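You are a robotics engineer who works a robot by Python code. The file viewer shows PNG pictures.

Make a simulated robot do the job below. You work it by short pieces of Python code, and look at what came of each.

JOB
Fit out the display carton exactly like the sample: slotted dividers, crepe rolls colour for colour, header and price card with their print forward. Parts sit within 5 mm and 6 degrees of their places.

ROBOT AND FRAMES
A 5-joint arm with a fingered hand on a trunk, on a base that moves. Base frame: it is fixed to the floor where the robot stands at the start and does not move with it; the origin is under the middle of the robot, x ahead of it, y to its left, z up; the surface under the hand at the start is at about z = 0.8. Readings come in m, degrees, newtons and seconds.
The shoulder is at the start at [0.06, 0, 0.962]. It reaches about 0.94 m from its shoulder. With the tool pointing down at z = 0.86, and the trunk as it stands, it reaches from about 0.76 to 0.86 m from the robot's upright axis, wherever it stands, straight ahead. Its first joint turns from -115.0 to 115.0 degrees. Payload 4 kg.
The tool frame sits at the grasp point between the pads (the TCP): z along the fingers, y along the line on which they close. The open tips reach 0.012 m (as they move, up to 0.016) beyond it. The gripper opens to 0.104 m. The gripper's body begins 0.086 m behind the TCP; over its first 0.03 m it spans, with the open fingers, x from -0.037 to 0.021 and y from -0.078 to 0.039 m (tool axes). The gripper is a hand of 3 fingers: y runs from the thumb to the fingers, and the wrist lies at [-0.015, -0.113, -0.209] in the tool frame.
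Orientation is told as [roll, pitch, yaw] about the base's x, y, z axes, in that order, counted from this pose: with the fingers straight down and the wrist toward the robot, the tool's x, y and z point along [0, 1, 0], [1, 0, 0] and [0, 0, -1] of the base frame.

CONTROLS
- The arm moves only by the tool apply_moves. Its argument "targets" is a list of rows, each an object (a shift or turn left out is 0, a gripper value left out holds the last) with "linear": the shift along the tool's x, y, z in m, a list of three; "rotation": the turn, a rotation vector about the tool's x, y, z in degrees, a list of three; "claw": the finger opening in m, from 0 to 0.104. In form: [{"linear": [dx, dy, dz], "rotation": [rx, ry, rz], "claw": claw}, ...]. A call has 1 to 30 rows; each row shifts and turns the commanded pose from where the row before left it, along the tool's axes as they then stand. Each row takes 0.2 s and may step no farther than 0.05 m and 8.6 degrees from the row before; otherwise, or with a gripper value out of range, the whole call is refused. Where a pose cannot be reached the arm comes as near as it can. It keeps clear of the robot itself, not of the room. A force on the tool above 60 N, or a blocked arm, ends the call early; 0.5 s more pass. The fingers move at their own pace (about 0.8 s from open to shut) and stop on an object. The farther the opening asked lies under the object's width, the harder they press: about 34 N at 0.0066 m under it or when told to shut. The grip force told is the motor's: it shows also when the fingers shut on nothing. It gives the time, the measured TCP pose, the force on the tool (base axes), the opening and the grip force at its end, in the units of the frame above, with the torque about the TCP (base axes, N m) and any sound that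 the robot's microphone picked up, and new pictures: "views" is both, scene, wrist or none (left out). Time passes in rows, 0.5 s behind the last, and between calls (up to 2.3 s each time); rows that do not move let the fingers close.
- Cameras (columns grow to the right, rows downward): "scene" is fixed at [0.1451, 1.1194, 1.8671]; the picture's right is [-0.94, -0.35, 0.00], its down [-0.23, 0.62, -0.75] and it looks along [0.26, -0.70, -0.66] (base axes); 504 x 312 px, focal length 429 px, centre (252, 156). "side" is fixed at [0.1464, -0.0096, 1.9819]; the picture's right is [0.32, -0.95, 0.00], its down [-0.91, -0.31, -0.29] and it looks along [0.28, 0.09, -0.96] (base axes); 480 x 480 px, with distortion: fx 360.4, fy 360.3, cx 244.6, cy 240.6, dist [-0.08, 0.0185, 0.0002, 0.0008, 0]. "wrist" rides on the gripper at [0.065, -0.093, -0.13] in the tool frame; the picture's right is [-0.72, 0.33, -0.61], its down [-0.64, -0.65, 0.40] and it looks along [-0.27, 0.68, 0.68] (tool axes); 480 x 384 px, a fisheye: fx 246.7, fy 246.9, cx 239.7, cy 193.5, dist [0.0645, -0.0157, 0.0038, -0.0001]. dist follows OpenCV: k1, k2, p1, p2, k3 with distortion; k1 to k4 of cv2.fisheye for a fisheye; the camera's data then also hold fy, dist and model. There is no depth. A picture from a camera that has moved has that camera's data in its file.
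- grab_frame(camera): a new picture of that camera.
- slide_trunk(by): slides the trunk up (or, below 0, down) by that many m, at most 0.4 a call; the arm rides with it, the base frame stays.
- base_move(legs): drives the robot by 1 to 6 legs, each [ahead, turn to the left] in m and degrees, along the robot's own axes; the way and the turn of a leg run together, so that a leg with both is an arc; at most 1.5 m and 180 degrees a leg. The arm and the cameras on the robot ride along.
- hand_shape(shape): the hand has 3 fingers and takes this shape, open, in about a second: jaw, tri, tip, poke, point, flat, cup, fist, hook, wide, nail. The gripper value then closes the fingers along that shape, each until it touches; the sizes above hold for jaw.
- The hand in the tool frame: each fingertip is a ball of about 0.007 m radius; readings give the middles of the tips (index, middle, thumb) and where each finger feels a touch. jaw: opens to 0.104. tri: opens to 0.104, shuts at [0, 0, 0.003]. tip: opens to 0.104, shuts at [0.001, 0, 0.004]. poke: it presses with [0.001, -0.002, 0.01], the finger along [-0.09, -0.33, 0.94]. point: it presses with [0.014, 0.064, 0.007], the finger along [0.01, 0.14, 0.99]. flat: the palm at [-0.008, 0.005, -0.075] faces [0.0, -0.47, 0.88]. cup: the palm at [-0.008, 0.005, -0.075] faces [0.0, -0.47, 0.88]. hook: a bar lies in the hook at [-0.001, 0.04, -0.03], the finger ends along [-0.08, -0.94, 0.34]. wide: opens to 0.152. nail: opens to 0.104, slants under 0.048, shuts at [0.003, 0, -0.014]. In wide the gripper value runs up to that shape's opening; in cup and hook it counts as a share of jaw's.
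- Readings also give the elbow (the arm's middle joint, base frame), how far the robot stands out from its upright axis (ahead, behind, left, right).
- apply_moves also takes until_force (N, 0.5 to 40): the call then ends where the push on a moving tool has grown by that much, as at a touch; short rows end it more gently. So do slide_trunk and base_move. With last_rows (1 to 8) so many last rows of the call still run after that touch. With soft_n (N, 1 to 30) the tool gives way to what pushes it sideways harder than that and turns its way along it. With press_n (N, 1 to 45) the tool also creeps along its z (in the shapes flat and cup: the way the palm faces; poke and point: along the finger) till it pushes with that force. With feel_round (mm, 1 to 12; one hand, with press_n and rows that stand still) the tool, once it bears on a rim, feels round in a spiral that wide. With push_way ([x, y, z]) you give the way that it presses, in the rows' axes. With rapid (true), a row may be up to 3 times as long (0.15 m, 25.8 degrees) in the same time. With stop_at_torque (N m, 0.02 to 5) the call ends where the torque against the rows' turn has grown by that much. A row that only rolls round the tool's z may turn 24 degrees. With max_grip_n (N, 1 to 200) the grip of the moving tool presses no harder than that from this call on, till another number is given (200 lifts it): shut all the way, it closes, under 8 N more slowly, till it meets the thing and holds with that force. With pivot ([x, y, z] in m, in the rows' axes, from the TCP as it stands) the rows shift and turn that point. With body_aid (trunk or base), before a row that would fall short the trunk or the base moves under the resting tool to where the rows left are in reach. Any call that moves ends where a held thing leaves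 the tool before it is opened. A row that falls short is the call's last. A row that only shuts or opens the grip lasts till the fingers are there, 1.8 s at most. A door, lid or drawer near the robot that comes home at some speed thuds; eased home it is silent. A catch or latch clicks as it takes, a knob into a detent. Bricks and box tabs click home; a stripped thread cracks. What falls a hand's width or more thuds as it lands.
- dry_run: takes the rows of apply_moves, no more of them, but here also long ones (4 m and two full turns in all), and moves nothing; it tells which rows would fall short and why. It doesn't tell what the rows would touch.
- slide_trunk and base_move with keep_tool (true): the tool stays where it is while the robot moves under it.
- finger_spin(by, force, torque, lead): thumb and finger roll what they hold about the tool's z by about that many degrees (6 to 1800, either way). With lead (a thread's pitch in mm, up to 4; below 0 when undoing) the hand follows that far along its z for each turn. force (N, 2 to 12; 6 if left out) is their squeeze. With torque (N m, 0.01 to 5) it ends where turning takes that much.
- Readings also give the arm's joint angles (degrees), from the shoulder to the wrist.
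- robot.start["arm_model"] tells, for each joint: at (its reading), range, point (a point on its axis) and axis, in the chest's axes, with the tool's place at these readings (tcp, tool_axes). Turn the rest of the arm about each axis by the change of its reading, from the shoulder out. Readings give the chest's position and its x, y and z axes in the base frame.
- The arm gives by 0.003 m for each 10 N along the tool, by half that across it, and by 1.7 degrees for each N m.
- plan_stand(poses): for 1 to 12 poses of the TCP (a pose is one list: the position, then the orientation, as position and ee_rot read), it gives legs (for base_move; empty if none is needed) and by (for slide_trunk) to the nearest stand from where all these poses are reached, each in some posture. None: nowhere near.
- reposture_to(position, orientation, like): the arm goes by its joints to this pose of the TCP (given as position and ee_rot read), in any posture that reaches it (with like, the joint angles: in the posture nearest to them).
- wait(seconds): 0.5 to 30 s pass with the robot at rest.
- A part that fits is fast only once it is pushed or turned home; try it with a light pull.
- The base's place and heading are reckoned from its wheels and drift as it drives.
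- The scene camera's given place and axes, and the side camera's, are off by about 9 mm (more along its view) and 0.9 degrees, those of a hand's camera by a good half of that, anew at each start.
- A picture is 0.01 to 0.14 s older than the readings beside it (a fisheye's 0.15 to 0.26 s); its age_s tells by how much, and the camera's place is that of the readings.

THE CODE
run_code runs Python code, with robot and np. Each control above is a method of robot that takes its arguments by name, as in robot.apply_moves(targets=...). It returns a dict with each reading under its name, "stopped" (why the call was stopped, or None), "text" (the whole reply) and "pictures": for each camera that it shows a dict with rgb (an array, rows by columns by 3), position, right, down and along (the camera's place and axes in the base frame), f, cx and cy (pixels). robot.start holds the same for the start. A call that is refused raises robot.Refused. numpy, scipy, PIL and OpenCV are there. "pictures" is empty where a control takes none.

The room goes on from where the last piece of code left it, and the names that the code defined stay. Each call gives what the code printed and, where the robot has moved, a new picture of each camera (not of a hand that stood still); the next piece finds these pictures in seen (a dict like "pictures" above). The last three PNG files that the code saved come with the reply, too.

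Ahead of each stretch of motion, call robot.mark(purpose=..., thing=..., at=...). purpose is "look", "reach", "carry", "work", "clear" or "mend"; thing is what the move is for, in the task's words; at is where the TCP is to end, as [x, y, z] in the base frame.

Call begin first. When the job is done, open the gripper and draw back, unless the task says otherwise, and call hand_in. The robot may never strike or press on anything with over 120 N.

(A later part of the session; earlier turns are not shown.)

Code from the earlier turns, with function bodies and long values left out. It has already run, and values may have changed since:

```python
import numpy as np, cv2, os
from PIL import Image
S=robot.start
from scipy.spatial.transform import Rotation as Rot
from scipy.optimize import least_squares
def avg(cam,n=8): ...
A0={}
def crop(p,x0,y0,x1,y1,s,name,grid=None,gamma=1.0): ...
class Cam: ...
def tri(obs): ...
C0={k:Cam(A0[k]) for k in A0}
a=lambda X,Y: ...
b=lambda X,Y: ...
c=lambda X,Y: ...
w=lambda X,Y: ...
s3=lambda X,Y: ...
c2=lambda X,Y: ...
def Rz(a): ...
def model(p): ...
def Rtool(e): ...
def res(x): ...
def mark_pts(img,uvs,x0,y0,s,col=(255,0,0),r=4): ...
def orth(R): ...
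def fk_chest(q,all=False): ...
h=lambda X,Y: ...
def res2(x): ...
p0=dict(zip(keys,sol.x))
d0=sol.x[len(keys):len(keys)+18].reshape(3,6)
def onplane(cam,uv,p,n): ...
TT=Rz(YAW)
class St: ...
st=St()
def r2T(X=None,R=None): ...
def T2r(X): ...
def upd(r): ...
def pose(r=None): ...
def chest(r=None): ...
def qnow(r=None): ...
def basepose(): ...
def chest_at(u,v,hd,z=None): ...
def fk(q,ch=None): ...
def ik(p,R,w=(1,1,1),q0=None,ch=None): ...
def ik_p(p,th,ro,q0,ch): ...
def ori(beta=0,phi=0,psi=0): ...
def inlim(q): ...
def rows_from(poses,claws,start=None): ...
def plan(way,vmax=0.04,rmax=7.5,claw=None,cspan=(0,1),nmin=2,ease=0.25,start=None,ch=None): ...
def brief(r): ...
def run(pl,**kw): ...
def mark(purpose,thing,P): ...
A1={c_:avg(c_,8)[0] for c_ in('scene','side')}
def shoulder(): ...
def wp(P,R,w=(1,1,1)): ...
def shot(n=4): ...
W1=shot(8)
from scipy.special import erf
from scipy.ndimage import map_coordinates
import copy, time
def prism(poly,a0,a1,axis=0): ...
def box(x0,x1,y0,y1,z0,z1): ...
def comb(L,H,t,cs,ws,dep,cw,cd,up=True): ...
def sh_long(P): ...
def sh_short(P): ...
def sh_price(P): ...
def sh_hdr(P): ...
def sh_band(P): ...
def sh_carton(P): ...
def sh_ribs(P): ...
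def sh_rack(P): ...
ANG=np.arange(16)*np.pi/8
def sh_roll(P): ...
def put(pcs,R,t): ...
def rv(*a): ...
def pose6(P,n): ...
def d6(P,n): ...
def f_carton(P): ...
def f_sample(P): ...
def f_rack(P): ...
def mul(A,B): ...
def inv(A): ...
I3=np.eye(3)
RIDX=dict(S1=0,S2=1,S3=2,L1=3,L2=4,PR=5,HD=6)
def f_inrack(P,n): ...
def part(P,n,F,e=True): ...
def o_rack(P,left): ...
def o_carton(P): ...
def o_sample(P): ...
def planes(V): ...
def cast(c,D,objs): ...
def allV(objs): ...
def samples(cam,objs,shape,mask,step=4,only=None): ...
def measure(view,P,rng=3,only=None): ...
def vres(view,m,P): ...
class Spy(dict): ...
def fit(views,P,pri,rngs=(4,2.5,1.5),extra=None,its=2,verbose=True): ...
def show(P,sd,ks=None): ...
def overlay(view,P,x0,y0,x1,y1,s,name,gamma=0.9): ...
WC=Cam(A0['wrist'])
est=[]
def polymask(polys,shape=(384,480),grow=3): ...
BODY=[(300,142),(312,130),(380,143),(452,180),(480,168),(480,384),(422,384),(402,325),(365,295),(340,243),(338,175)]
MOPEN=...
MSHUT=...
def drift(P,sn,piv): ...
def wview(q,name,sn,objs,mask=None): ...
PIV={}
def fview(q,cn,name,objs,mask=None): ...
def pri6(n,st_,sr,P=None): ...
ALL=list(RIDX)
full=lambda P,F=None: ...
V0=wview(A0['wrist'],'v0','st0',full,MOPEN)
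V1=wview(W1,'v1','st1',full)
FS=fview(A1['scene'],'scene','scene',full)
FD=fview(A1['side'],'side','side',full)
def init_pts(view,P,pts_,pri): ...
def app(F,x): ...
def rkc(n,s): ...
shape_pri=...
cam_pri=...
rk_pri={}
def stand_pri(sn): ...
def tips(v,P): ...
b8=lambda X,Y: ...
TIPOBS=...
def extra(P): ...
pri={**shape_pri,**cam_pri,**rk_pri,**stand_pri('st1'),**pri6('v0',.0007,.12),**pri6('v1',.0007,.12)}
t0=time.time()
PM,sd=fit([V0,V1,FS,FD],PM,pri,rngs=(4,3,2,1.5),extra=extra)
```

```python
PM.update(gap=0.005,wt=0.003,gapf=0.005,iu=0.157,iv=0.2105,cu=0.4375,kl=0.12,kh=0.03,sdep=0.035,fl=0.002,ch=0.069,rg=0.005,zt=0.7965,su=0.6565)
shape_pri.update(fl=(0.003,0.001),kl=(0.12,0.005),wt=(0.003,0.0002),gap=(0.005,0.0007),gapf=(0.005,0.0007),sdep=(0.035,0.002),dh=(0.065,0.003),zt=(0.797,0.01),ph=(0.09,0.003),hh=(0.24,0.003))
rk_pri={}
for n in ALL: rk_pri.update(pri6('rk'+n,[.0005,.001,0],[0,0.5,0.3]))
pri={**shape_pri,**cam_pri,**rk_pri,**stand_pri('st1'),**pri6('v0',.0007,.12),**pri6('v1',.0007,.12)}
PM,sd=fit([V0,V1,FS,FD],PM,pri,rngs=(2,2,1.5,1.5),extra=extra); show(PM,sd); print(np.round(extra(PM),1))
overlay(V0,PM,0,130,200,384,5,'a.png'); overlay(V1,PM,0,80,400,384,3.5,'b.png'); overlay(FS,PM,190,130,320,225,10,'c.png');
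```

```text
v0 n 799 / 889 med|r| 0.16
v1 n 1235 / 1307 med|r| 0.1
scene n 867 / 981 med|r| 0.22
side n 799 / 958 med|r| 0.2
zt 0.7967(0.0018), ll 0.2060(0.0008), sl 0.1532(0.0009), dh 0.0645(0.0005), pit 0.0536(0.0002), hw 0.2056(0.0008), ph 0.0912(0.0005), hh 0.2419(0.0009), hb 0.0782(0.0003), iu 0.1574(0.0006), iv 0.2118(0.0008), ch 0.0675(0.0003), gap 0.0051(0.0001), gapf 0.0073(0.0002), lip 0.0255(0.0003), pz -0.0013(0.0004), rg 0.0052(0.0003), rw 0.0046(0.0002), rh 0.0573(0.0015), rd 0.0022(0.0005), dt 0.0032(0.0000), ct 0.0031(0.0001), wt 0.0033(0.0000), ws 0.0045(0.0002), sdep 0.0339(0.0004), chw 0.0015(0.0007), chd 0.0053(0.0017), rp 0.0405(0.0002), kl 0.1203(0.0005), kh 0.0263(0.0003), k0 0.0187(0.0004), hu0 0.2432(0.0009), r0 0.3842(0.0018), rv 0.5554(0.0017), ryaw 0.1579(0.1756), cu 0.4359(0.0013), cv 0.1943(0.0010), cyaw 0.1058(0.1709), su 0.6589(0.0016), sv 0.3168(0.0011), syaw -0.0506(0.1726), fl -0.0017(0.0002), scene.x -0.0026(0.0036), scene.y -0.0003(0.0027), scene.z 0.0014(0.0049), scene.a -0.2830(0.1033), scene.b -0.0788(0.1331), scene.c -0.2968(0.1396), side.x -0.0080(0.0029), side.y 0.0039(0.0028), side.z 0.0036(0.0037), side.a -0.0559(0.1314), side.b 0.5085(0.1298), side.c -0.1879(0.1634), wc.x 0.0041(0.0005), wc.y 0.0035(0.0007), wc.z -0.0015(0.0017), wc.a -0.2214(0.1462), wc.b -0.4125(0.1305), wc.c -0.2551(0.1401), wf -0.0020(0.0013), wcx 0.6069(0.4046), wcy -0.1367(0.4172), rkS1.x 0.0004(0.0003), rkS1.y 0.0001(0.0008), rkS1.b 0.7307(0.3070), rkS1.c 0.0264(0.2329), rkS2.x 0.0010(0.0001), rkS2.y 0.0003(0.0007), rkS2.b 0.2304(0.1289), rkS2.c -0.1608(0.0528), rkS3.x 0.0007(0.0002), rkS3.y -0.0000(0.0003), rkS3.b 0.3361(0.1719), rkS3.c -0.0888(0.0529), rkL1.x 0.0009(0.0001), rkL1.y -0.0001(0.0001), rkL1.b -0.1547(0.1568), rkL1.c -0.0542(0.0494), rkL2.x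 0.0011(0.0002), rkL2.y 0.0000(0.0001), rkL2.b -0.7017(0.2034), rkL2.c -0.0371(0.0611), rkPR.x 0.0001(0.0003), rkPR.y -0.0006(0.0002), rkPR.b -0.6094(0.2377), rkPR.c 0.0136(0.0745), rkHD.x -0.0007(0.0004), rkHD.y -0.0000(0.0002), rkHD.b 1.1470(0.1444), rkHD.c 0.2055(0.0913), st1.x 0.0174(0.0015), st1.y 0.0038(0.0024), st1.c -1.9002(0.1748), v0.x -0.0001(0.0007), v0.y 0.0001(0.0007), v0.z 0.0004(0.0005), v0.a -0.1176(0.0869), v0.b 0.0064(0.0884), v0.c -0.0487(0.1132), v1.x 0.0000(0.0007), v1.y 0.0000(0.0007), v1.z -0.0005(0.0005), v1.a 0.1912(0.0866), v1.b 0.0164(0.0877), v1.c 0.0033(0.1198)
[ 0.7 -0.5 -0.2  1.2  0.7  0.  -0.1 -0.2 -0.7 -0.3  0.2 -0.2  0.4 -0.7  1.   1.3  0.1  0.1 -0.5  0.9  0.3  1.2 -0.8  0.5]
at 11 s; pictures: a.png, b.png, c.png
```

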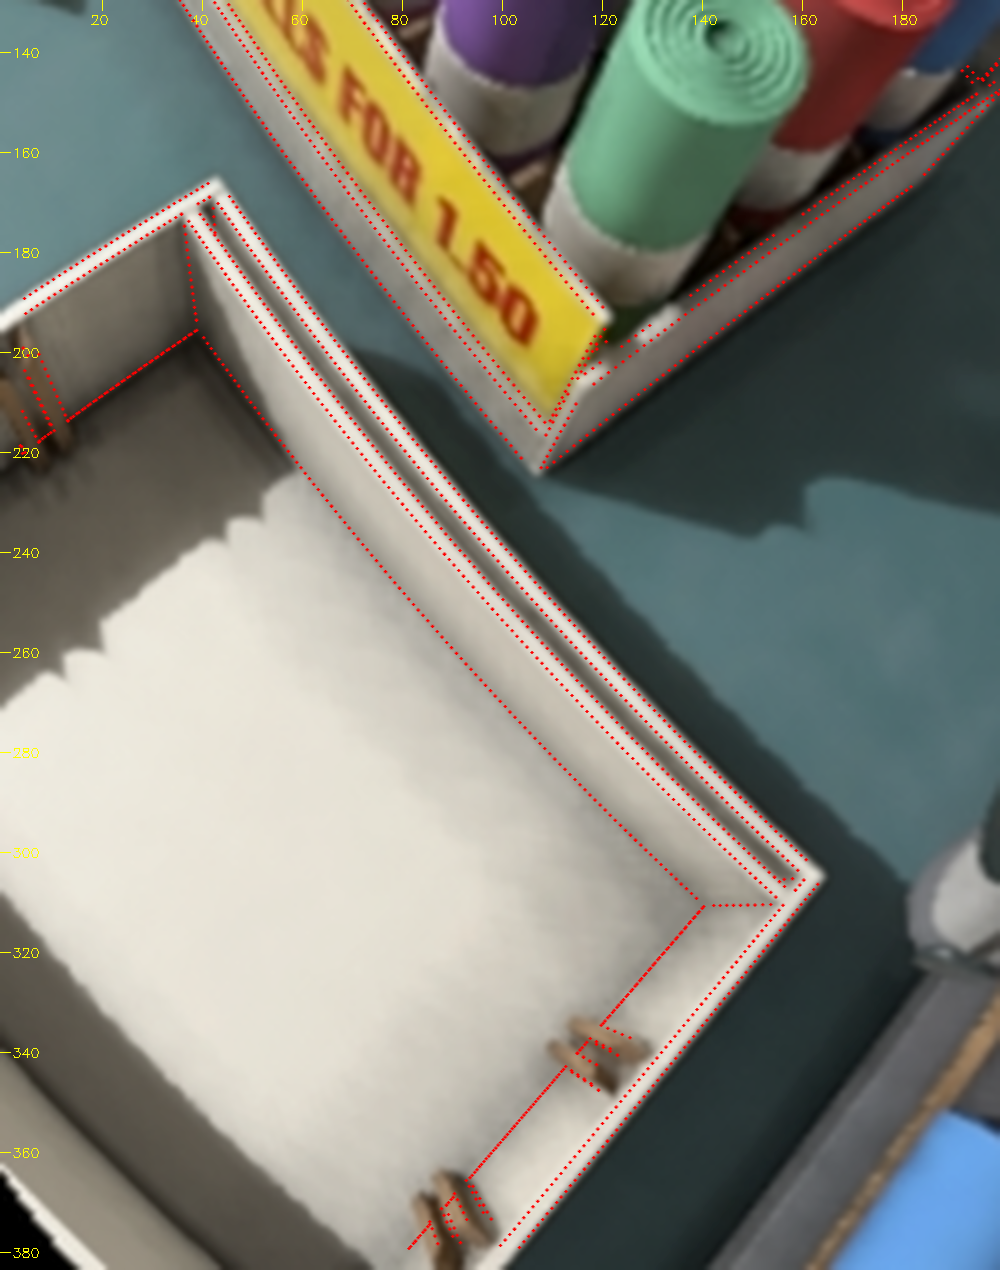

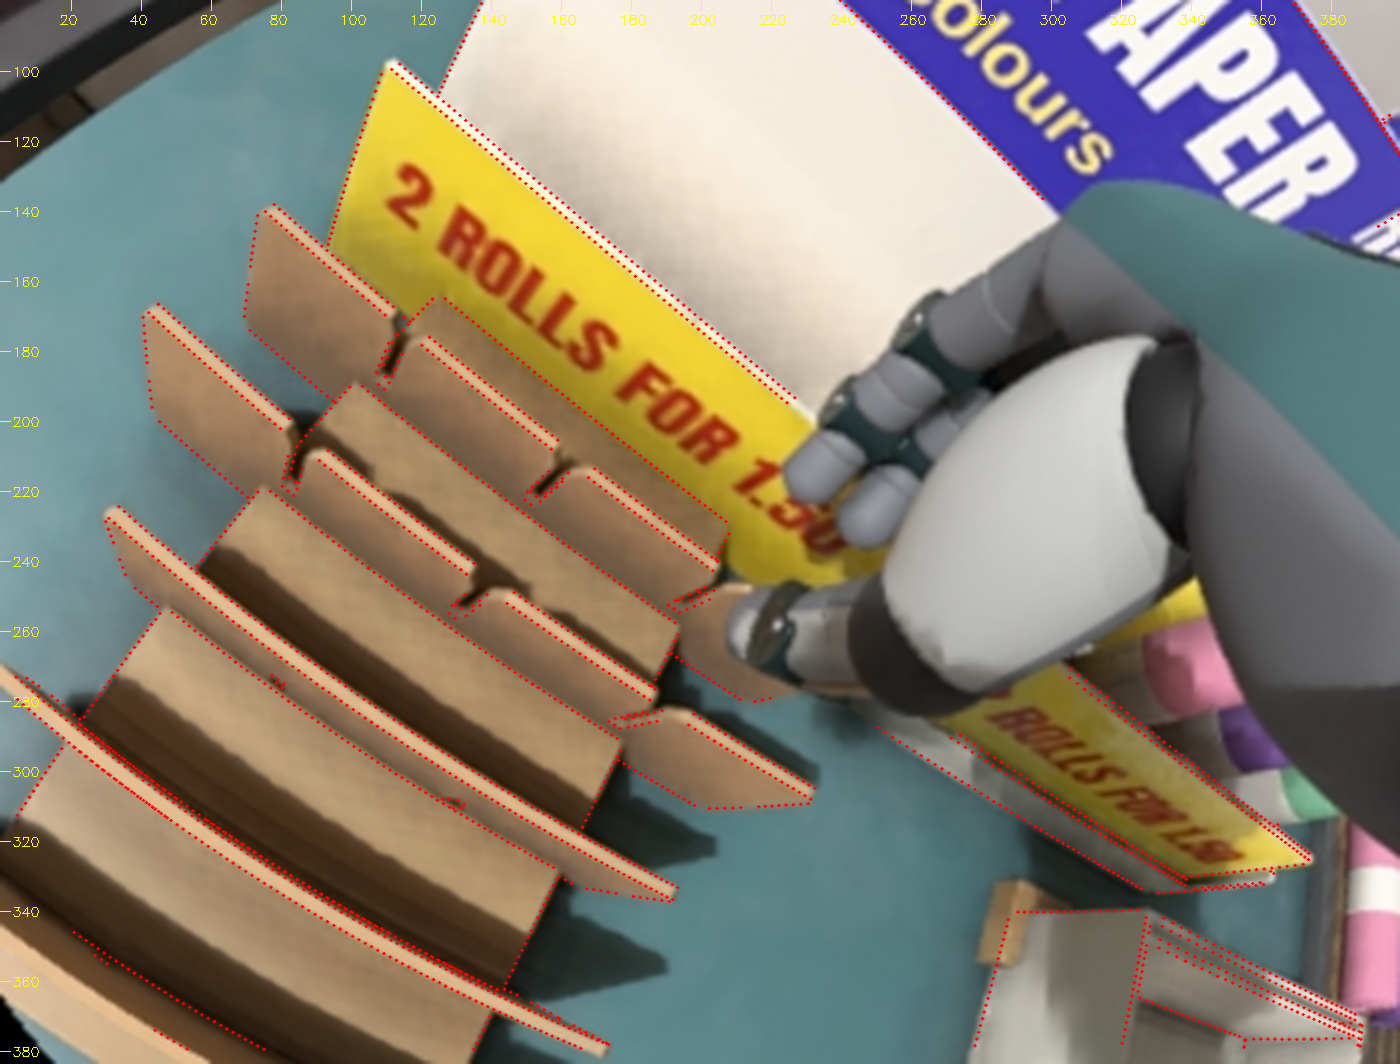

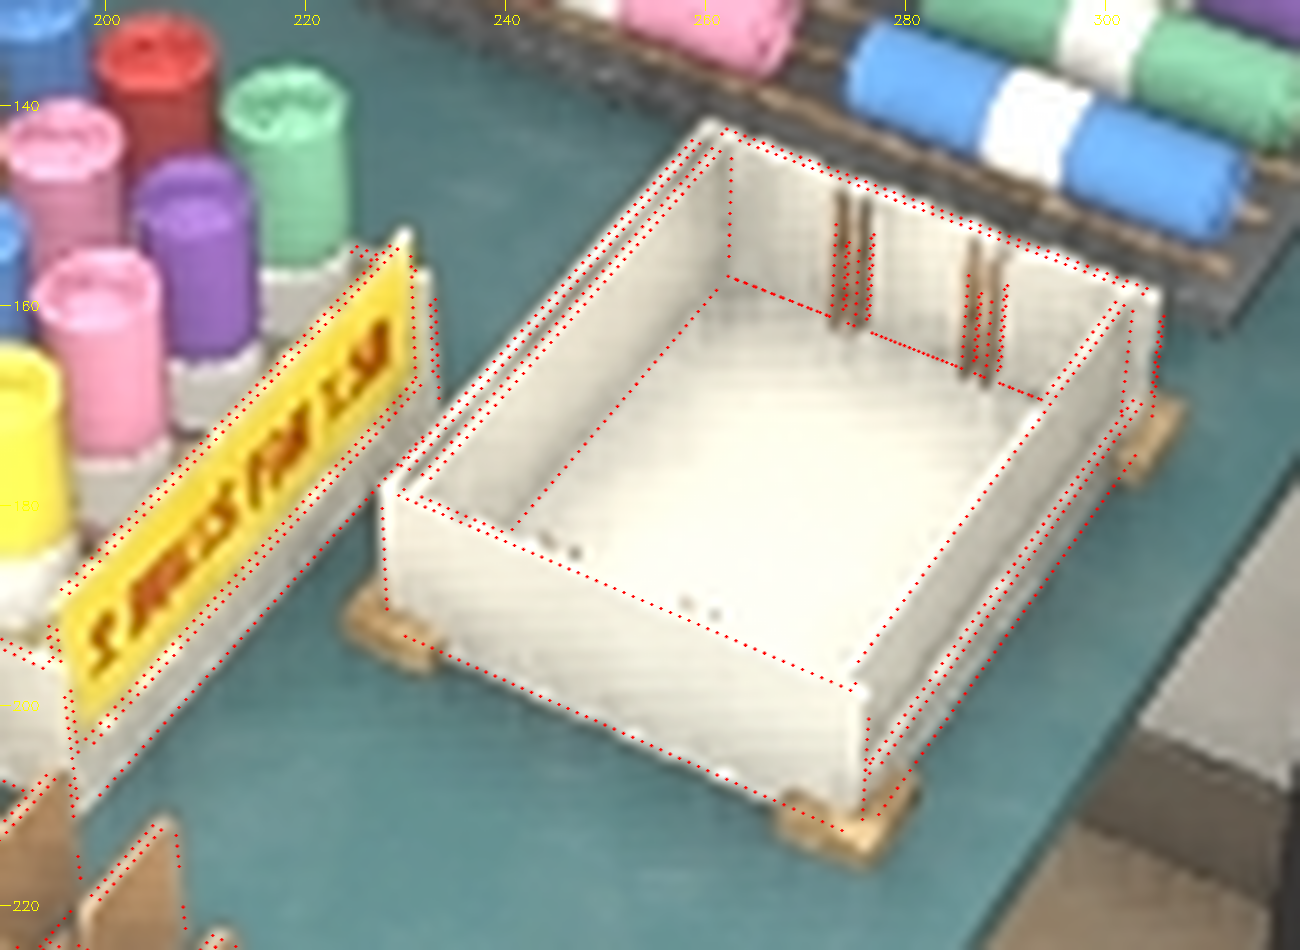

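```python
def set_corr(P,sn):
    st.piv=PIV[sn].copy(); st.corr=np.array([P.get(sn+'.x',0),P.get(sn+'.y',0),P.get(sn+'.c',0),P.get(sn+'.z',0)])
set_corr(PM,'st1'); print(basepose(),pose())
F=f_inrack(PM,'L1'); G=app(F,[0,-0.024,PM['dh']-0.009]); yawL=np.degrees(np.arctan2(F[0][1,0],F[0][0,0]))
print(G,yawL,ik(G,ori(yawL),(5,5,1)))
mark('reach','long slotted divider',G)
r=run(plan([wp(G+[0,0,0.03],ori(yawL),(5,5,1)),wp(G,ori(yawL),(5,5,1))],vmax=0.02))
W2=shot(4)
crop(W2,0,60,400,384,3.5,'a.png',20,0.9)
```

```text
[-0.0042  0.4573 90.7585] [array([0.5283, 0.5135, 0.9229]), array([[ 0.0326,  0.9995,  0.0017],
       [ 0.9995, -0.0326, -0.0001],
       [ 0.    ,  0.0017, -1.    ]])]
[0.5064 0.5316 0.8521] 0.1036968088317672 (array([ 90.8462,  13.4251, 120.1287,   9.4393,  -0.0267]), array([-0.0097,  0.    , -0.1685]), array([0., 0., 0.]))
t 12.9 stop None P [0.5041 0.5336 0.8528] F [-3.9766  1.2193  5.3   ] grip 0.022 0.1 q [ 90.6  13.1 120.7   8.8   0.1]
   touch [None, [-0.0109, 0.0422, -0.0098], None]
   joints allow a turn about the tool's z of [0.0, 0.0]
   err mm [-2.2915  1.9688  0.6574] deg [ 0.1101 -0.5999  0.1993] rows 6
at 13 s; pictures: scene, wrist, side, a.png
```

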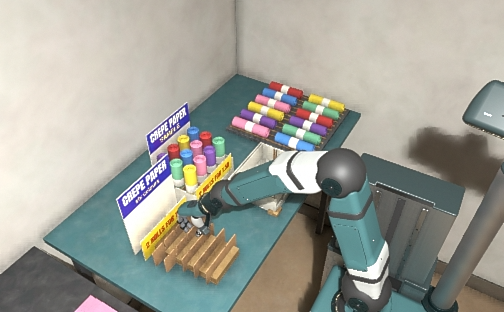

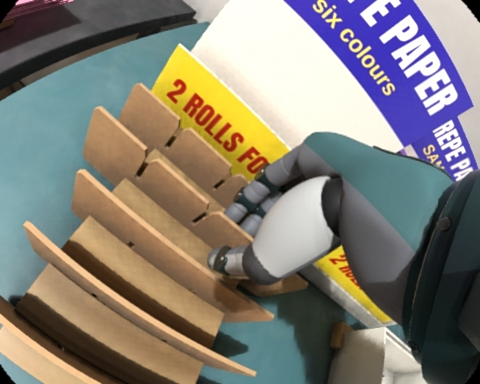

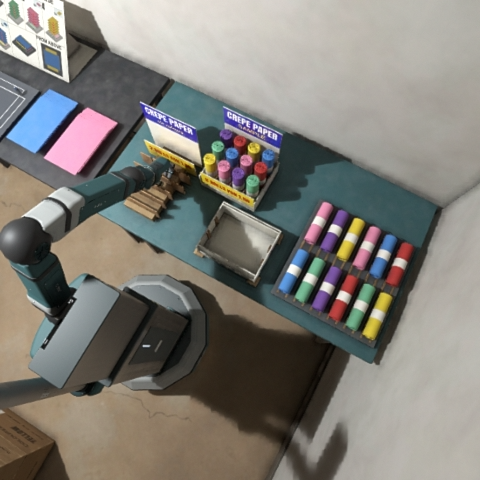

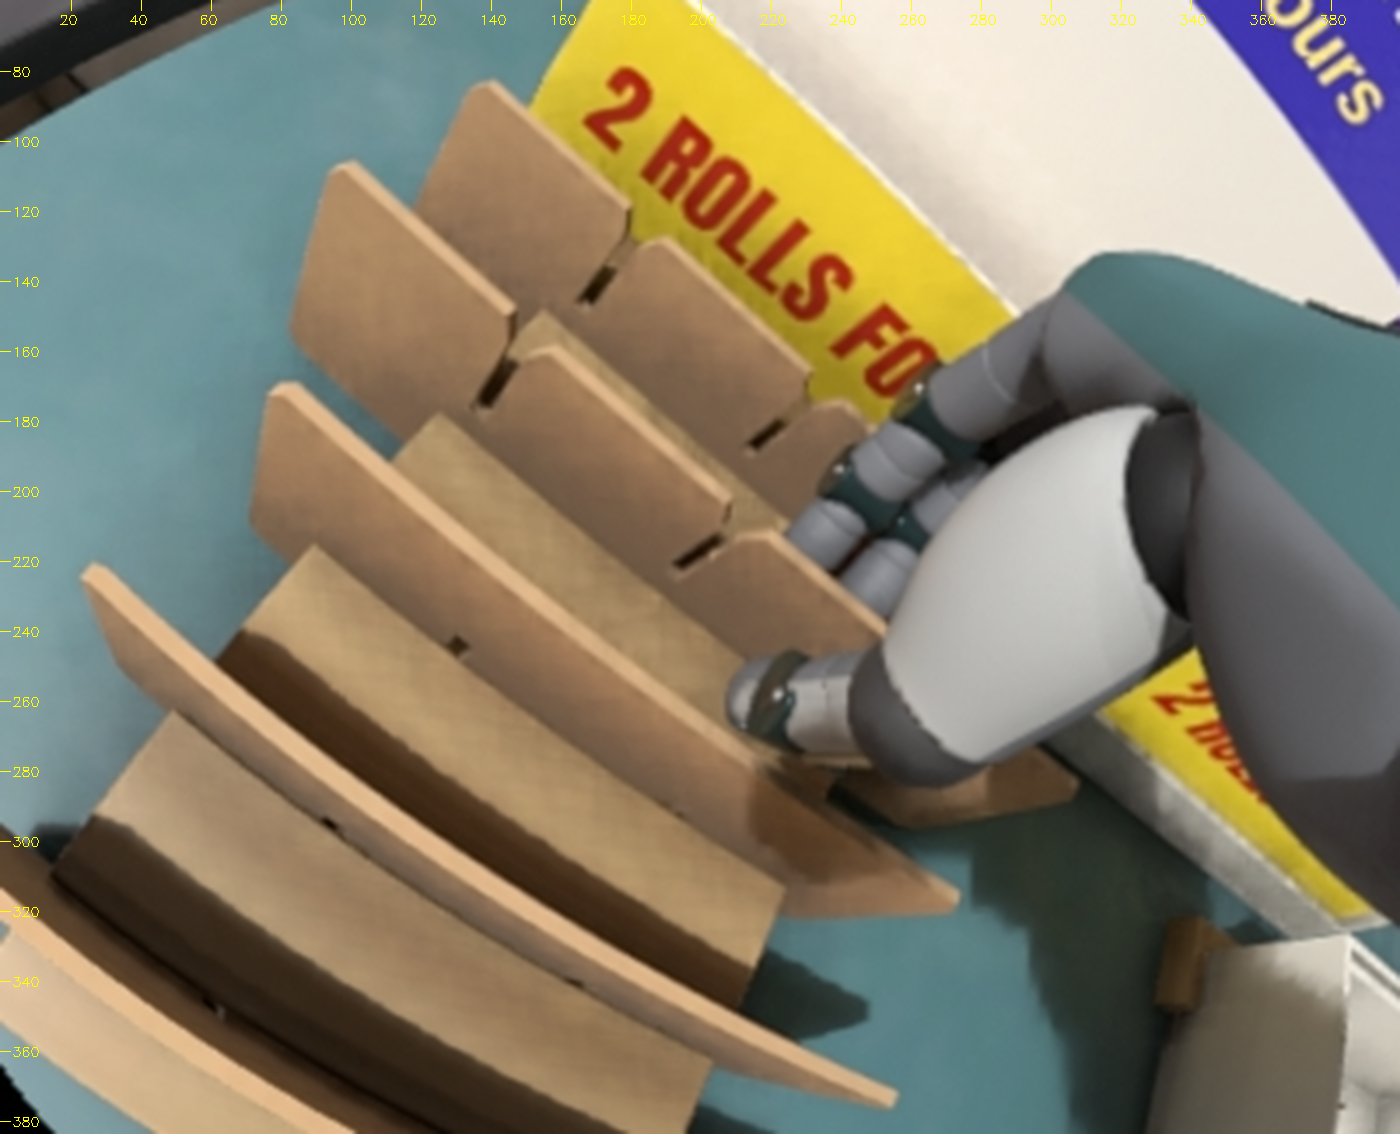

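```python
Ft=V1['tool'](PM); cs=FS['cam'](PM)
for nm,uv in (('idx tip',b8(412,456)),('idx DIP',b8(385,425)),('idx PIP',b8(358,378)),('idx MCP',b8(375,330))):
    X=onplane(cs,uv,app(Ft,[0.006,0,0]),Ft[0][:,0])[0]; print(nm,app(inv(Ft),X))
cw=V1['cam'](PM)
for nm,uv,x in (('idx tip',(232.2,214.6),.006),('idx DIP',(244,201),.006),('idx PIP',(266,178),.006),('idx MCP',(310,158),.006),('th tip',(218.5,259),0),('th IP',(228,261),0),('th MCP',(262,263),0)):
    X=onplane(cw,uv,app(Ft,[x,0,0]),Ft[0][:,0])[0]; print('w',nm,app(inv(Ft),X))
def grip(claw,n=1,**kw):
    r=upd(robot.apply_moves(targets=[dict(claw=claw)]+[{}]*(n-1),**kw)); st.claw=claw; brief(r); print('   tips',r['fingertips']); return r
r=grip(0.0,max_grip_n=20)
```

```text
idx tip [ 0.006   0.0165 -0.0001]
idx DIP [ 0.006   0.0277 -0.0102]
idx PIP [ 0.006   0.0374 -0.0295]
idx MCP [ 0.006   0.0247 -0.0618]
w idx tip [0.006  0.0173 0.0037]
w idx DIP [ 0.006   0.0274 -0.0052]
w idx PIP [ 0.006   0.0423 -0.0236]
w idx MCP [ 0.006   0.0306 -0.0675]
w th tip [-0.     -0.0191  0.0046]
w th IP [ 0.     -0.0242 -0.0097]
w th MCP [ 0.     -0.034  -0.0449]
t 14.2 stop None P [0.5045 0.5348 0.8507] F [ 0.6682 -0.8964  0.4   ] grip 0.0001 19.9 q [ 90.5  13.4 120.4   9.1   0.2]
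   mean force [-0.5, 0.17, 1.1]
   touch [[0.0057, 0.0014, 0.0045], [-0.0114, 0.0009, 0.004], [0.0001, -0.0022, 0.0028]]
   joints allow a turn about the tool's z of [0.0, 0.0]
   tips [[0.0059, 0.0069, 0.0038], [-0.0113, 0.006, 0.0042], [0.0002, -0.0071, 0.0033]]
at 14 s; pictures: scene, wrist, side
```

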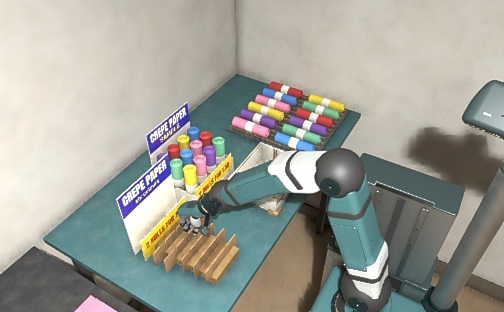

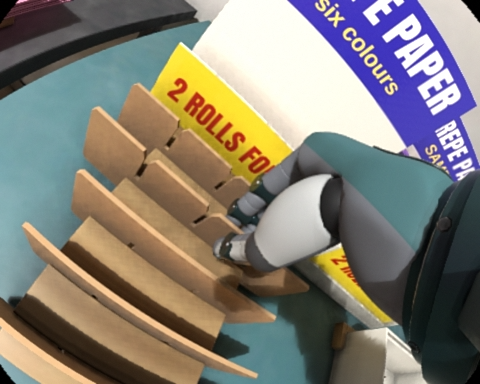

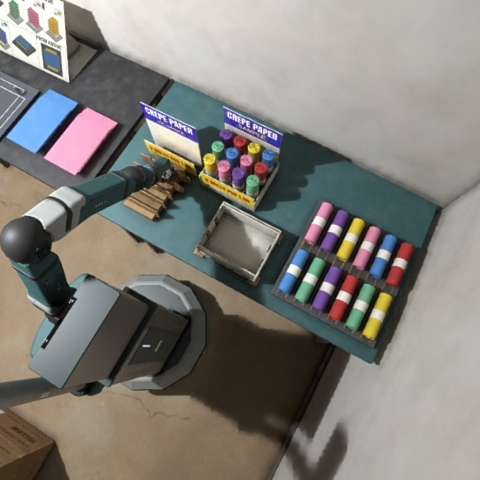

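```python
W3=shot(4)
P_,R_=pose()
mark('carry','long slotted divider',[0.463,0.170,0.856])
r=run(plan([wp(P_+[0,0,0.04],R_),wp(P_+[0,0,0.072],R_),wp([0.46,P_[1],P_[2]+0.092],ori(0),(5,5,1))],vmax=0.025))
print(r['fingertips'])
W4=shot(6)
crop(W4,0,60,400,384,3.5,'a.png',20,0.9)
```

```text
t 16.1 stop None P [0.4595 0.5342 0.9425] F [ 0.1408 -0.7875 -0.4   ] grip 0.0001 20.2 q [ 90.5  -1.8 122.   23.   -0.5]
   touch [[0.0062, 0.0017, 0.0024], [-0.0096, 0.0008, 0.0044], [-0.0005, -0.0013, 0.0026]]
   joints allow a turn about the tool's z of [0.0, 0.0]
   err mm [-0.4681 -0.6471 -0.2   ] deg [-0.3169  0.1981  0.1646] rows 7
[[0.0059, 0.0069, 0.0038], [-0.0111, 0.0059, 0.0043], [0.0, -0.0062, 0.0022]]
at 16 s; pictures: scene, wrist, side, a.png
```

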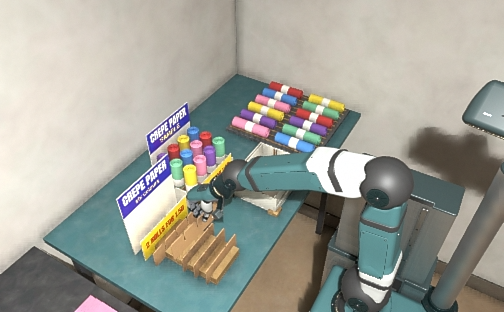

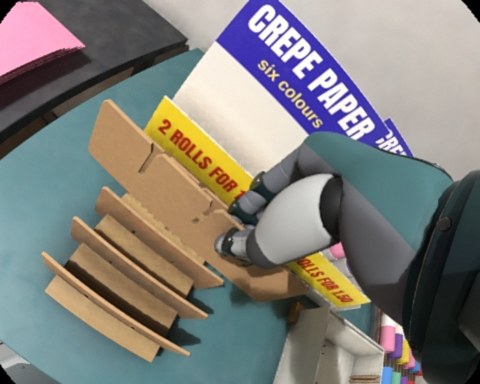

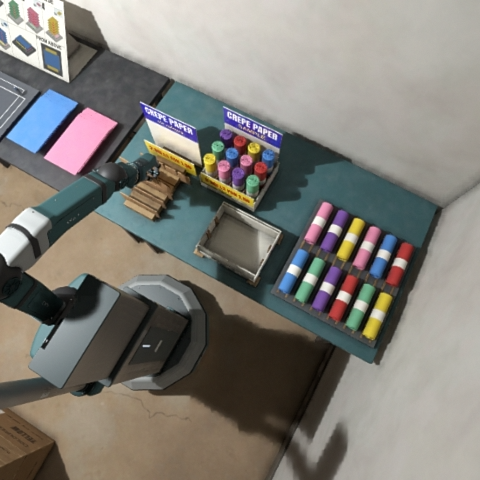

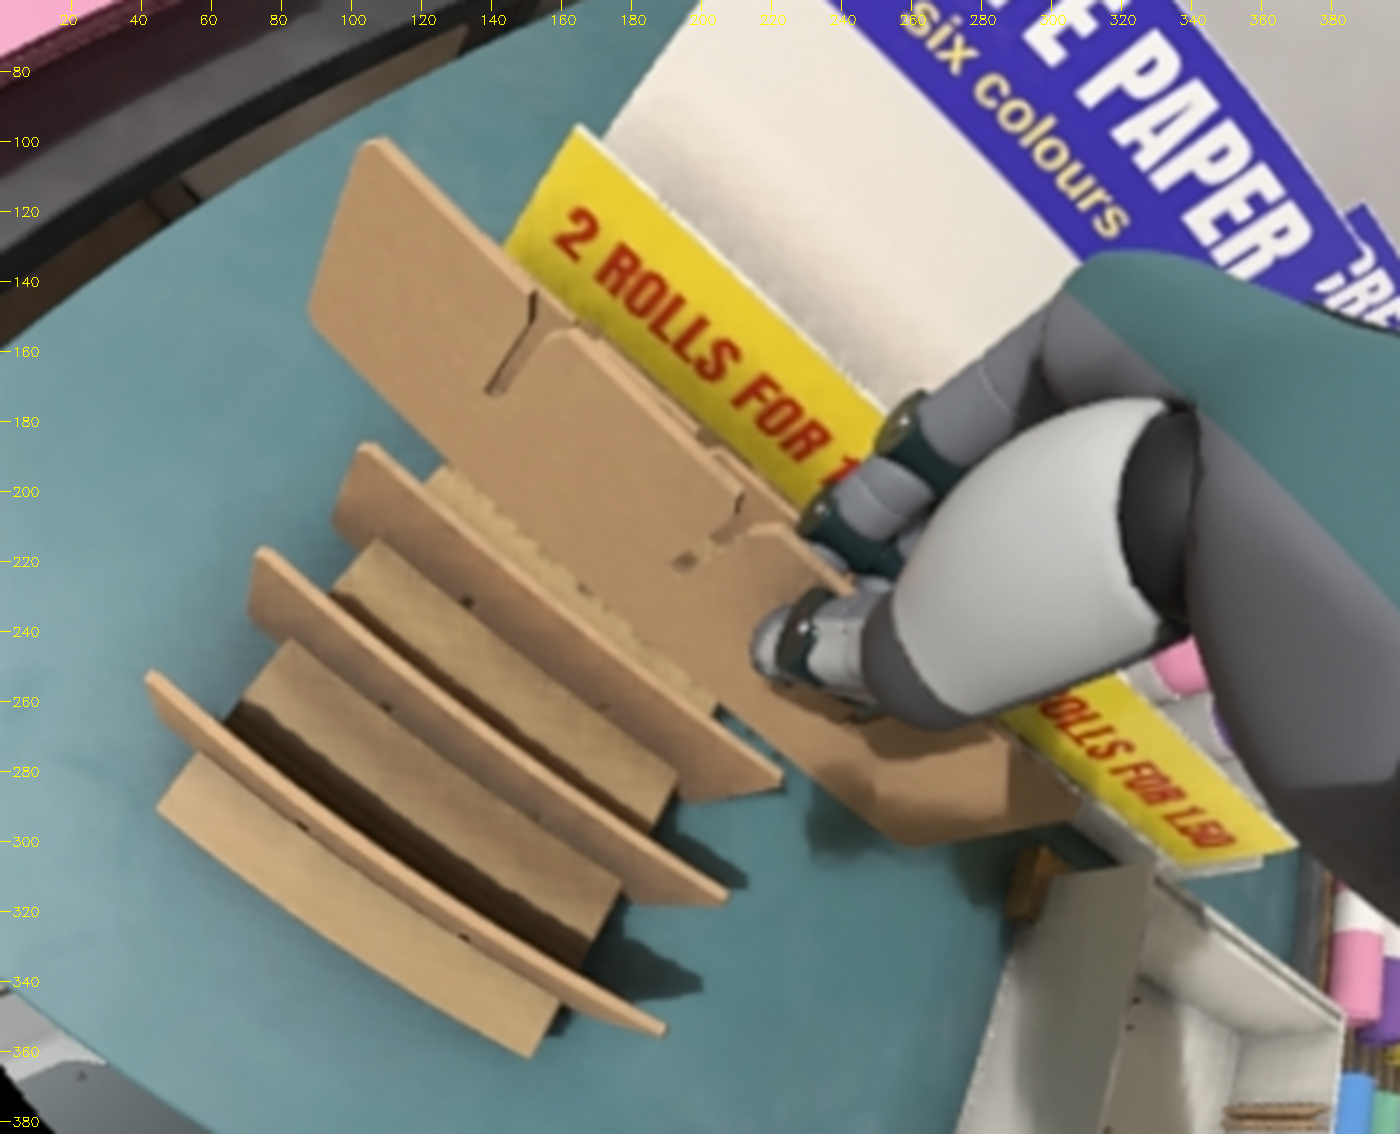

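```python
MSHUT0=MSHUT
MSHUT=polymask([BODY,[(302,142),(258,168),(230,200),(226,222),(214,238),(214,252),(240,263),(268,270),(300,258),(338,236),(340,175)]])
HOLD={}
def f_hold(P,hn,F):
    """hn: name of a grasp; HOLD[hn]=(R of part in tool, grasp point in the part frame)"""
    R,g=HOLD[hn]; return mul(mul(mul(F,(R,np.zeros(3))),pose6(P,hn)),(I3,-g))
HOLD['hL1']=(ori().T,np.array([0,-0.0215,PM['dh']-0.010]))
def f_inrack(P,n,sfx=''):
    u=P['hu0'] if n=='HD' else RIDX[n]*P['rp']
    return mul(mul(f_rack(P),(I3,np.array([u,0,P.get('rz',0)]))),pose6(P,'rk'+n+sfx))
def o_rack(P,left):
    o=[('rack',put(sh_rack(P),*f_rack(P)),True)]
    for n in left: o+=part(P,n[:2],f_inrack(P,n))
    return o
V2=wview(W2,'v2','st1',lambda P,F:o_rack(P,['S1','S2','S3','L1','L2b','PR','HD'])+o_carton(P)+o_sample(P),MSHUT0)
V4=wview(W4,'v4','st1',lambda P,F:o_rack(P,['S1','S2','S3','L2c','PR','HD'])+o_carton(P)+o_sample(P)+part(P,'L1',f_hold(P,'hL1',F)))
def hc(v,hn,n,x,sy,top):
    return lambda P:app(f_hold(P,hn,v['tool'](P)),[x,sy*P[{'S':'sl','L':'ll','P':'hw','H':'hw'}[n[0]]]/2,top*P[{'S':'dh','L':'dh','P':'ph','H':'hh'}[n[0]]]])
z35=lambda X,Y:(X/3.5,60+Y/3.5)
PM=init_pts(V4,PM,[(hc(V4,'hL1','L',0,1,1),z35(372,141)),(hc(V4,'hL1','L',-.0015,1,0),z35(307,312)),(hc(V4,'hL1','L',-.0015,-1,0),z35(908,846)),(hc(V4,'hL1','L',0,-1,1),z35(1082,806))],pri6('hL1',[.0007,.003,.002],[3,5,3]))
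shape_pri.update(rz=(0,0.002),fl=(0.003,0.0005))
PM.update(rh=0.066,rd=0.005)
pri={**shape_pri,**cam_pri,**rk_pri,**stand_pri('st1'),**pri6('hL1',[.0007,.003,.002],[3,5,3]),**pri6('rkL2b',[.001,.001,0],[0,3,1]),**pri6('rkL2c',[.001,.001,0],[0,3,1])}
for v in('v0','v1','v2','v4'): pri.update(pri6(v,.0006,.12))
PM,sd=fit([V0,V1,V2,V4,FS,FD],PM,pri,rngs=(3,2,1.5),extra=extra); show(PM,sd); print(np.round(extra(PM),1))
overlay(V4,PM,0,60,400,384,3.5,'a.png');overlay(V2,PM,0,60,400,384,3.5,'b.png');
```

```text
init {'hL1.x': 0.001, 'hL1.y': -0.0015, 'hL1.z': -0.0009, 'hL1.a': 1.7393, 'hL1.b': -1.5747, 'hL1.c': -2.3581} [-0.6 -1.2  0.2  2.2 -2.  -0.6  1.8  4.2]
Traceback (most recent call last):
  File "code11", line 199, in <lambda>
    v['objs']=lambda P:objs(P,tool(P)); return v
                       ~~~~^^^^^^^^^^^
  File "code17", line 16, in <lambda>
    V2=wview(W2,'v2','st1',lambda P,F:o_rack(P,['S1','S2','S3','L1','L2b','PR','HD'])+o_carton(P)+o_sample(P),MSHUT0)
                                      ~~~~~~^^^^^^^^^^^^^^^^^^^^^^^^^^^^^^^^^^^^^^^^^
  File "code17", line 14, in o_rack
    for n in left: o+=part(P,n[:2],f_inrack(P,n))
                                   ~~~~~~~~^^^^^
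  File "code17", line 10, in f_inrack
    u=P['hu0'] if n=='HD' else RIDX[n]*P['rp']
                               ~~~~^^^
KeyError: 'L2b'
at 16 s; pictures: none, as the robot has not moved
```

```python
def f_inrack(P,n):
    u=P['hu0'] if n[:2]=='HD' else RIDX[n[:2]]*P['rp']
    return mul(mul(f_rack(P),(I3,np.array([u,0,P.get('rz',0)]))),pose6(P,'rk'+n))
PM,sd=fit([V0,V1,V2,V4,FS,FD],PM,pri,rngs=(3,2,1.5),extra=extra); show(PM,sd); print(np.round(extra(PM),1))
overlay(V4,PM,0,60,400,384,3.5,'a.png');overlay(V2,PM,0,60,400,384,3.5,'b.png');
```

```text
v0 n 777 / 818 med|r| 0.11
v1 n 1248 / 1313 med|r| 0.1
v2 n 1164 / 1208 med|r| 0.09
v4 n 1136 / 1230 med|r| 0.1
scene n 840 / 965 med|r| 0.17
side n 755 / 903 med|r| 0.2
zt 0.7932(0.0010), ll 0.2070(0.0006), sl 0.1545(0.0005), dh 0.0621(0.0003), pit 0.0538(0.0002), hw 0.2078(0.0006), ph 0.0882(0.0003), hh 0.2420(0.0007), hb 0.0797(0.0002), iu 0.1575(0.0005), iv 0.2127(0.0006), ch 0.0698(0.0002), gap 0.0050(0.0001), gapf 0.0069(0.0002), lip 0.0267(0.0002), pz 0.0028(0.0003), rg 0.0056(0.0004), rw 0.0047(0.0002), rh 0.0627(0.0020), rd 0.0034(0.0005), dt 0.0032(0.0000), ct 0.0033(0.0001), wt 0.0035(0.0000), ws 0.0042(0.0001), sdep 0.0322(0.0002), chw 0.0025(0.0006), chd 0.0067(0.0015), rp 0.0407(0.0001), kl 0.1207(0.0004), kh 0.0291(0.0002), k0 0.0190(0.0001), hu0 0.2448(0.0007), r0 0.3831(0.0015), rv 0.5599(0.0015), ryaw 0.0633(0.1660), cu 0.4347(0.0009), cv 0.1958(0.0009), cyaw 0.0278(0.1644), su 0.6594(0.0011), sv 0.3187(0.0010), syaw -0.1759(0.1658), fl 0.0032(0.0003), rz 0.0049(0.0003), scene.x -0.0034(0.0035), scene.y -0.0010(0.0025), scene.z -0.0108(0.0042), scene.a -0.3929(0.0981), scene.b -0.0506(0.1273), scene.c -0.2426(0.1336), side.x -0.0069(0.0028), side.y 0.0051(0.0028), side.z -0.0040(0.0033), side.a -0.0535(0.1289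), side.b 0.3555(0.1271), side.c -0.0251(0.1582), wc.x 0.0038(0.0005), wc.y 0.0043(0.0006), wc.z -0.0041(0.0010), wc.a -0.1196(0.1285), wc.b -0.2905(0.1082), wc.c -0.0679(0.1263), wf 0.0001(0.0008), wcx 0.7122(0.3199), wcy 0.4396(0.3403), rkS1.x 0.0007(0.0001), rkS1.y -0.0004(0.0004), rkS1.b 0.1825(0.1217), rkS1.c -0.1097(0.0440), rkS2.x 0.0010(0.0001), rkS2.y -0.0005(0.0002), rkS2.b -0.2048(0.0825), rkS2.c -0.1019(0.0299), rkS3.x 0.0007(0.0001), rkS3.y -0.0002(0.0001), rkS3.b -0.1145(0.1057), rkS3.c -0.0491(0.0331), rkL1.x 0.0005(0.0001), rkL1.y -0.0002(0.0001), rkL1.b -0.0627(0.1132), rkL1.c -0.0665(0.0340), rkL2.x 0.0006(0.0002), rkL2.y -0.0002(0.0001), rkL2.b -0.2427(0.1466), rkL2.c -0.0331(0.0514), rkPR.x 0.0004(0.0002), rkPR.y -0.0007(0.0001), rkPR.b -0.1724(0.1474), rkPR.c -0.0631(0.0551), rkHD.x -0.0004(0.0003), rkHD.y -0.0002(0.0001), rkHD.b 1.2411(0.1038), rkHD.c 0.0475(0.0718), st1.x 0.0167(0.0013), st1.y 0.0061(0.0019), st1.c -1.8702(0.1388), hL1.x 0.0008(0.0006), hL1.y -0.0004(0.0006), hL1.z 0.0021(0.0009), hL1.a 1.9715(0.1648), hL1.b 1.0024(0.1731), hL1.c -2.3611(0.1989), rkL2b.x 0.0005(0.0004), rkL2b.y -0.0002(0.0001), rkL2b.b 2.1442(0.4145), rkL2b.c 0.0367(0.1071), rkL2c.x 0.0002(0.0009), rkL2c.y -0.0000(0.0004), rkL2c.b 3.2122(0.9145), rkL2c.c 0.3549(0.1413), v0.x -0.0001(0.0006), v0.y 0.0001(0.0006), v0.z 0.0015(0.0004), v0.a 0.0446(0.0687), v0.b 0.0707(0.0698), v0.c -0.0641(0.1125), v1.x 0.0008(0.0004), v1.y 0.0003(0.0004), v1.z 0.0002(0.0003), v1.a -0.0373(0.0634), v1.b 0.0347(0.0618), v1.c 0.0473(0.0697), v2.x -0.0003(0.0004), v2.y -0.0001(0.0003), v2.z -0.0005(0.0004), v2.a 0.2016(0.0627), v2.b -0.0482(0.0618), v2.c 0.0591(0.0697), v4.x -0.0006(0.0004), v4.y -0.0002(0.0004), v4.z -0.0012(0.0003), v4.a -0.1738(0.0640), v4.b -0.0176(0.0616), v4.c -0.0668(0.0698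)
[ 0.9 -0.3 -0.1  1.3  0.5 -0.1 -0.2 -0.2 -0.8 -0.3  0.7 -1.   0.7 -1.   1.1  0.8  0.5 -0.4 -0.2  0.8  0.5  1.1 -0.7  0.4]
at 16 s; pictures: a.png, b.png
```

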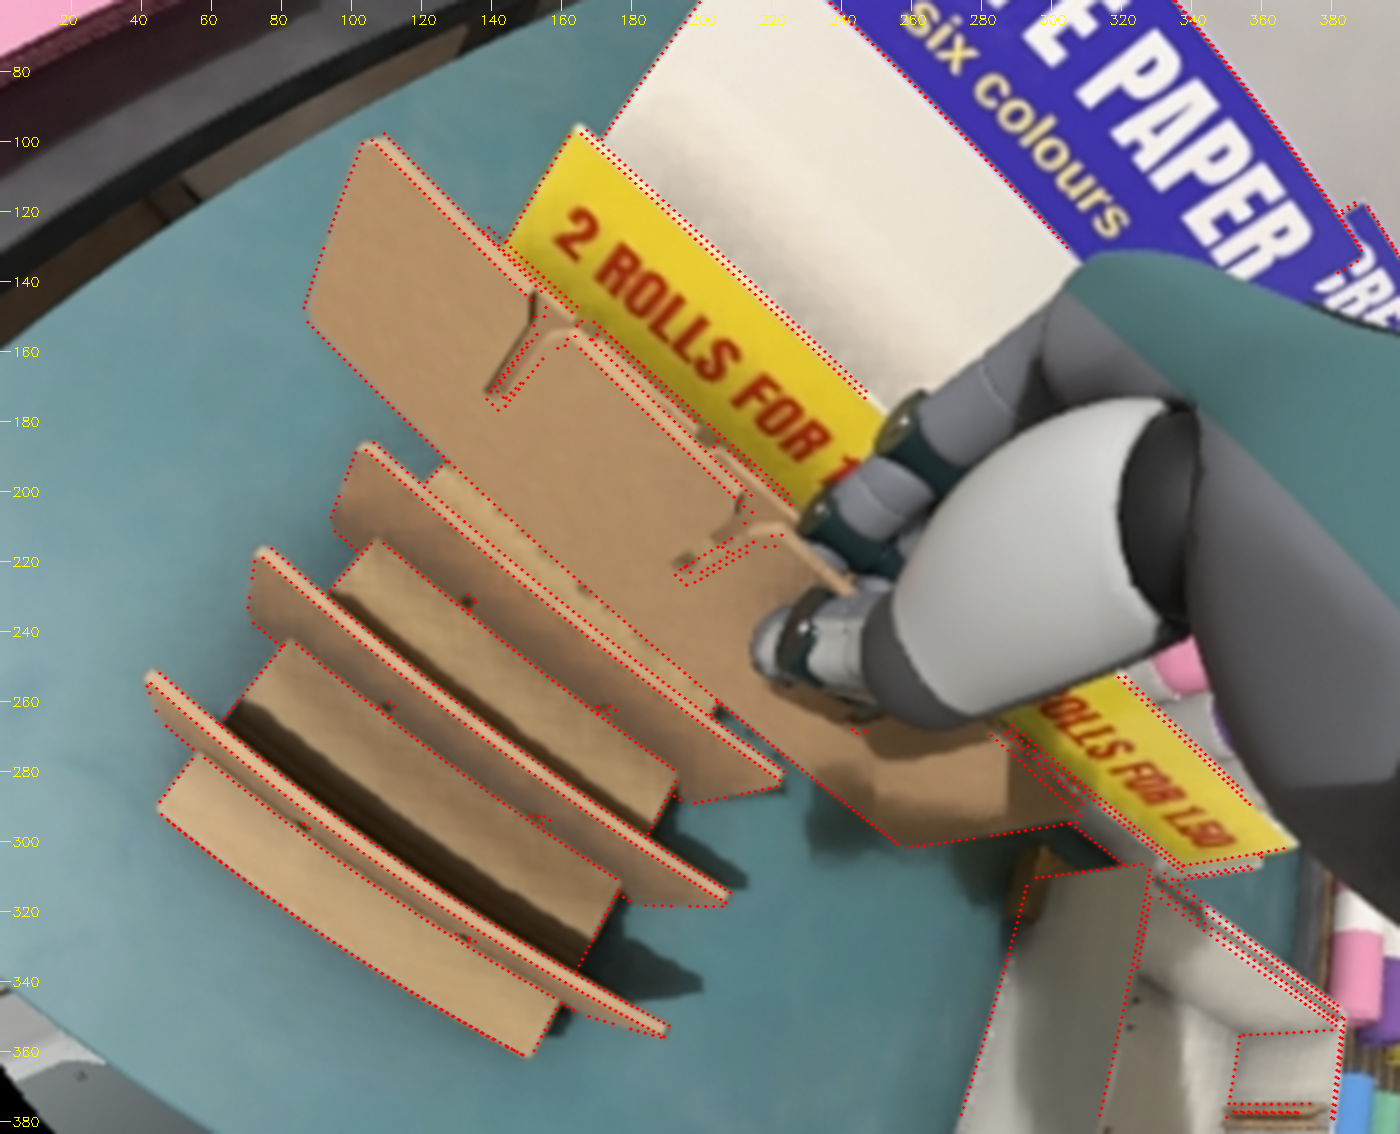

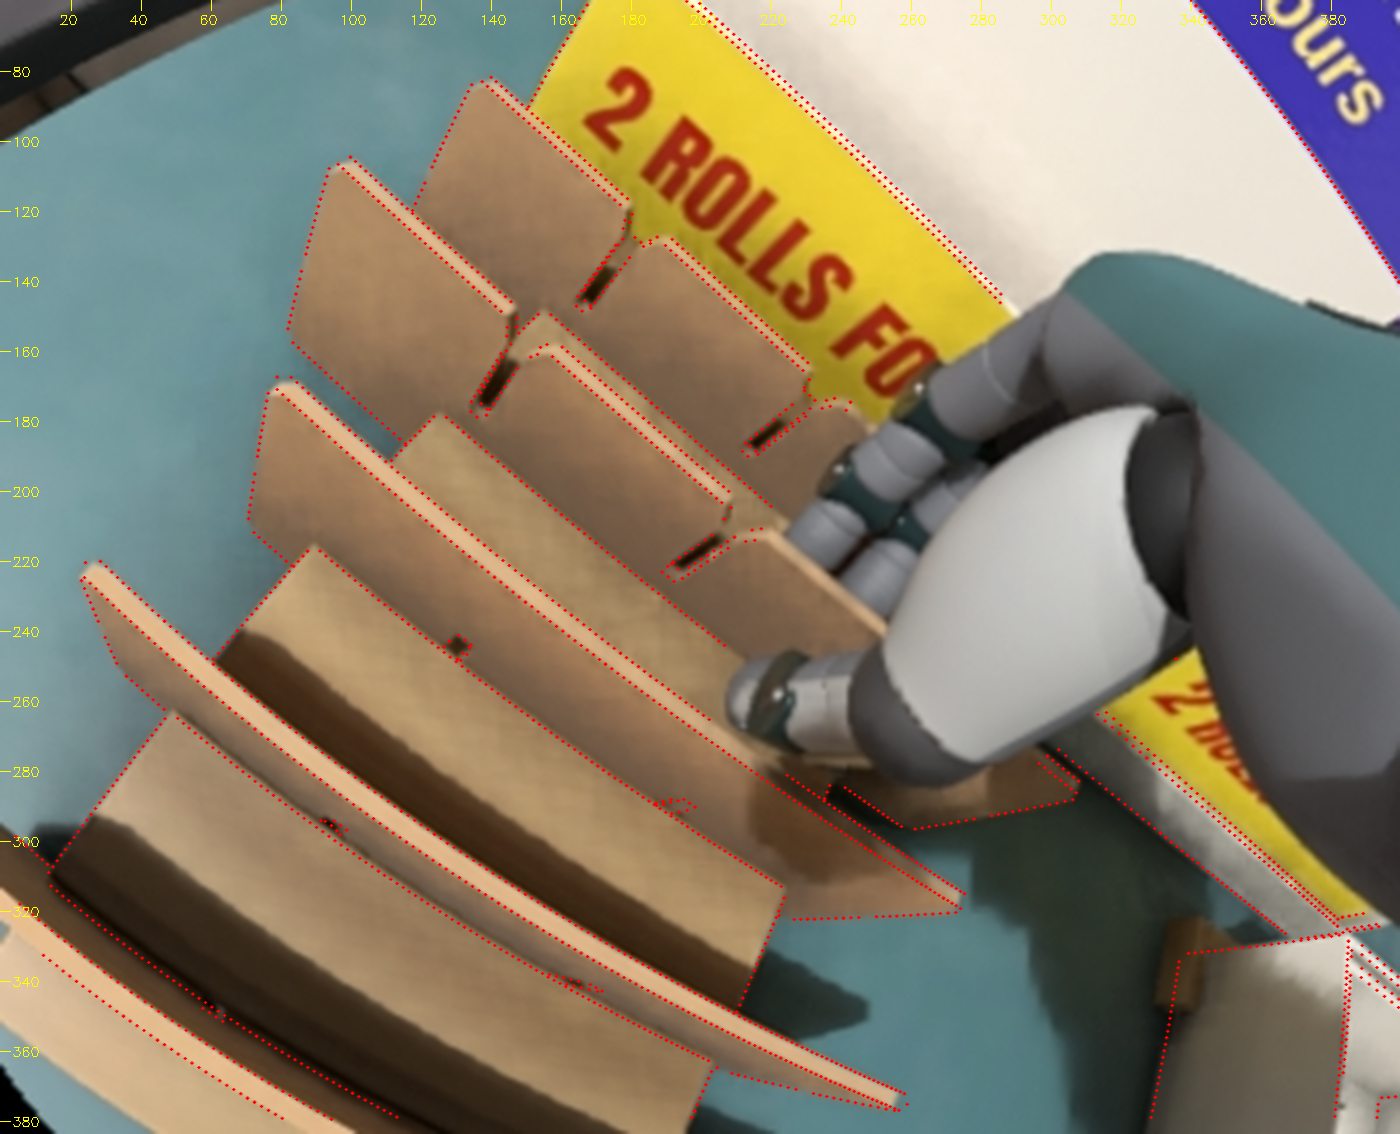

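```python
crop(W4,70,85,240,245,7,'a.png',10,0.9)
crop(W4,190,190,330,320,8,'b.png',10,0.7)
hp=lambda v,hn,x:(lambda P:app(f_hold(P,hn,v['tool'](P)),x(P)))
Q=init_pts(V4,PM,[(hc(V4,'hL1','L',0,1,1),z35(372,141)),(hc(V4,'hL1','L',-.0015,1,0),z35(307,312)),(hc(V4,'hL1','L',-.0015,-1,0),z35(908,846)),
  (hp(V4,'hL1',lambda P:[0,P['pit'],P['dh']-P['sdep']]),z35(492,392)),(hp(V4,'hL1',lambda P:[0,0,P['dh']-P['sdep']]),z35(679,568)),
  (hp(V4,'hL1',lambda P:[0,P['pit']+.0045,P['dh']]),z35(532,292)),(hp(V4,'hL1',lambda P:[0,.0045,P['dh']]),z35(740,493)),
  (hp(V4,'hL1',lambda P:[0,P['pit']-.0045,P['dh']]),z35(571,333)),(hp(V4,'hL1',lambda P:[0,-.0045,P['dh']]),z35(777,526))],pri6('hL1',[.002,.004,.004],[5,8,5]))
V4h=dict(V4); V4h['only']=['L1']; V4h['step']=2.5
Q,sd=fit([V4h],Q,pri6('hL1',[.002,.004,.004],[5,8,5]),rngs=(2,1.5,1.5)); show(Q,sd)
overlay(V4,Q,70,85,330,320,5,'c.png');
```

```text
init {'hL1.x': 0.002, 'hL1.y': 0.0022, 'hL1.z': 0.0014, 'hL1.a': -0.0234, 'hL1.b': 0.6558, 'hL1.c': -3.5448} [-0.7 -2.5  0.5  1.  -0.5  0.1  0.8  0.8 -0.1 -0.6  0.4  0.7  0.6  0.5 -0.9 -1.3 -0.2  0.1]
v4 n 281 / 318 med|r| 0.08
hL1.x 0.0017(0.0001), hL1.y 0.0020(0.0001), hL1.z 0.0018(0.0001), hL1.a 0.2060(0.0648), hL1.b 1.7783(0.0652), hL1.c -3.4610(0.0439)
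at 16 s; pictures: a.png, b.png, c.png
```

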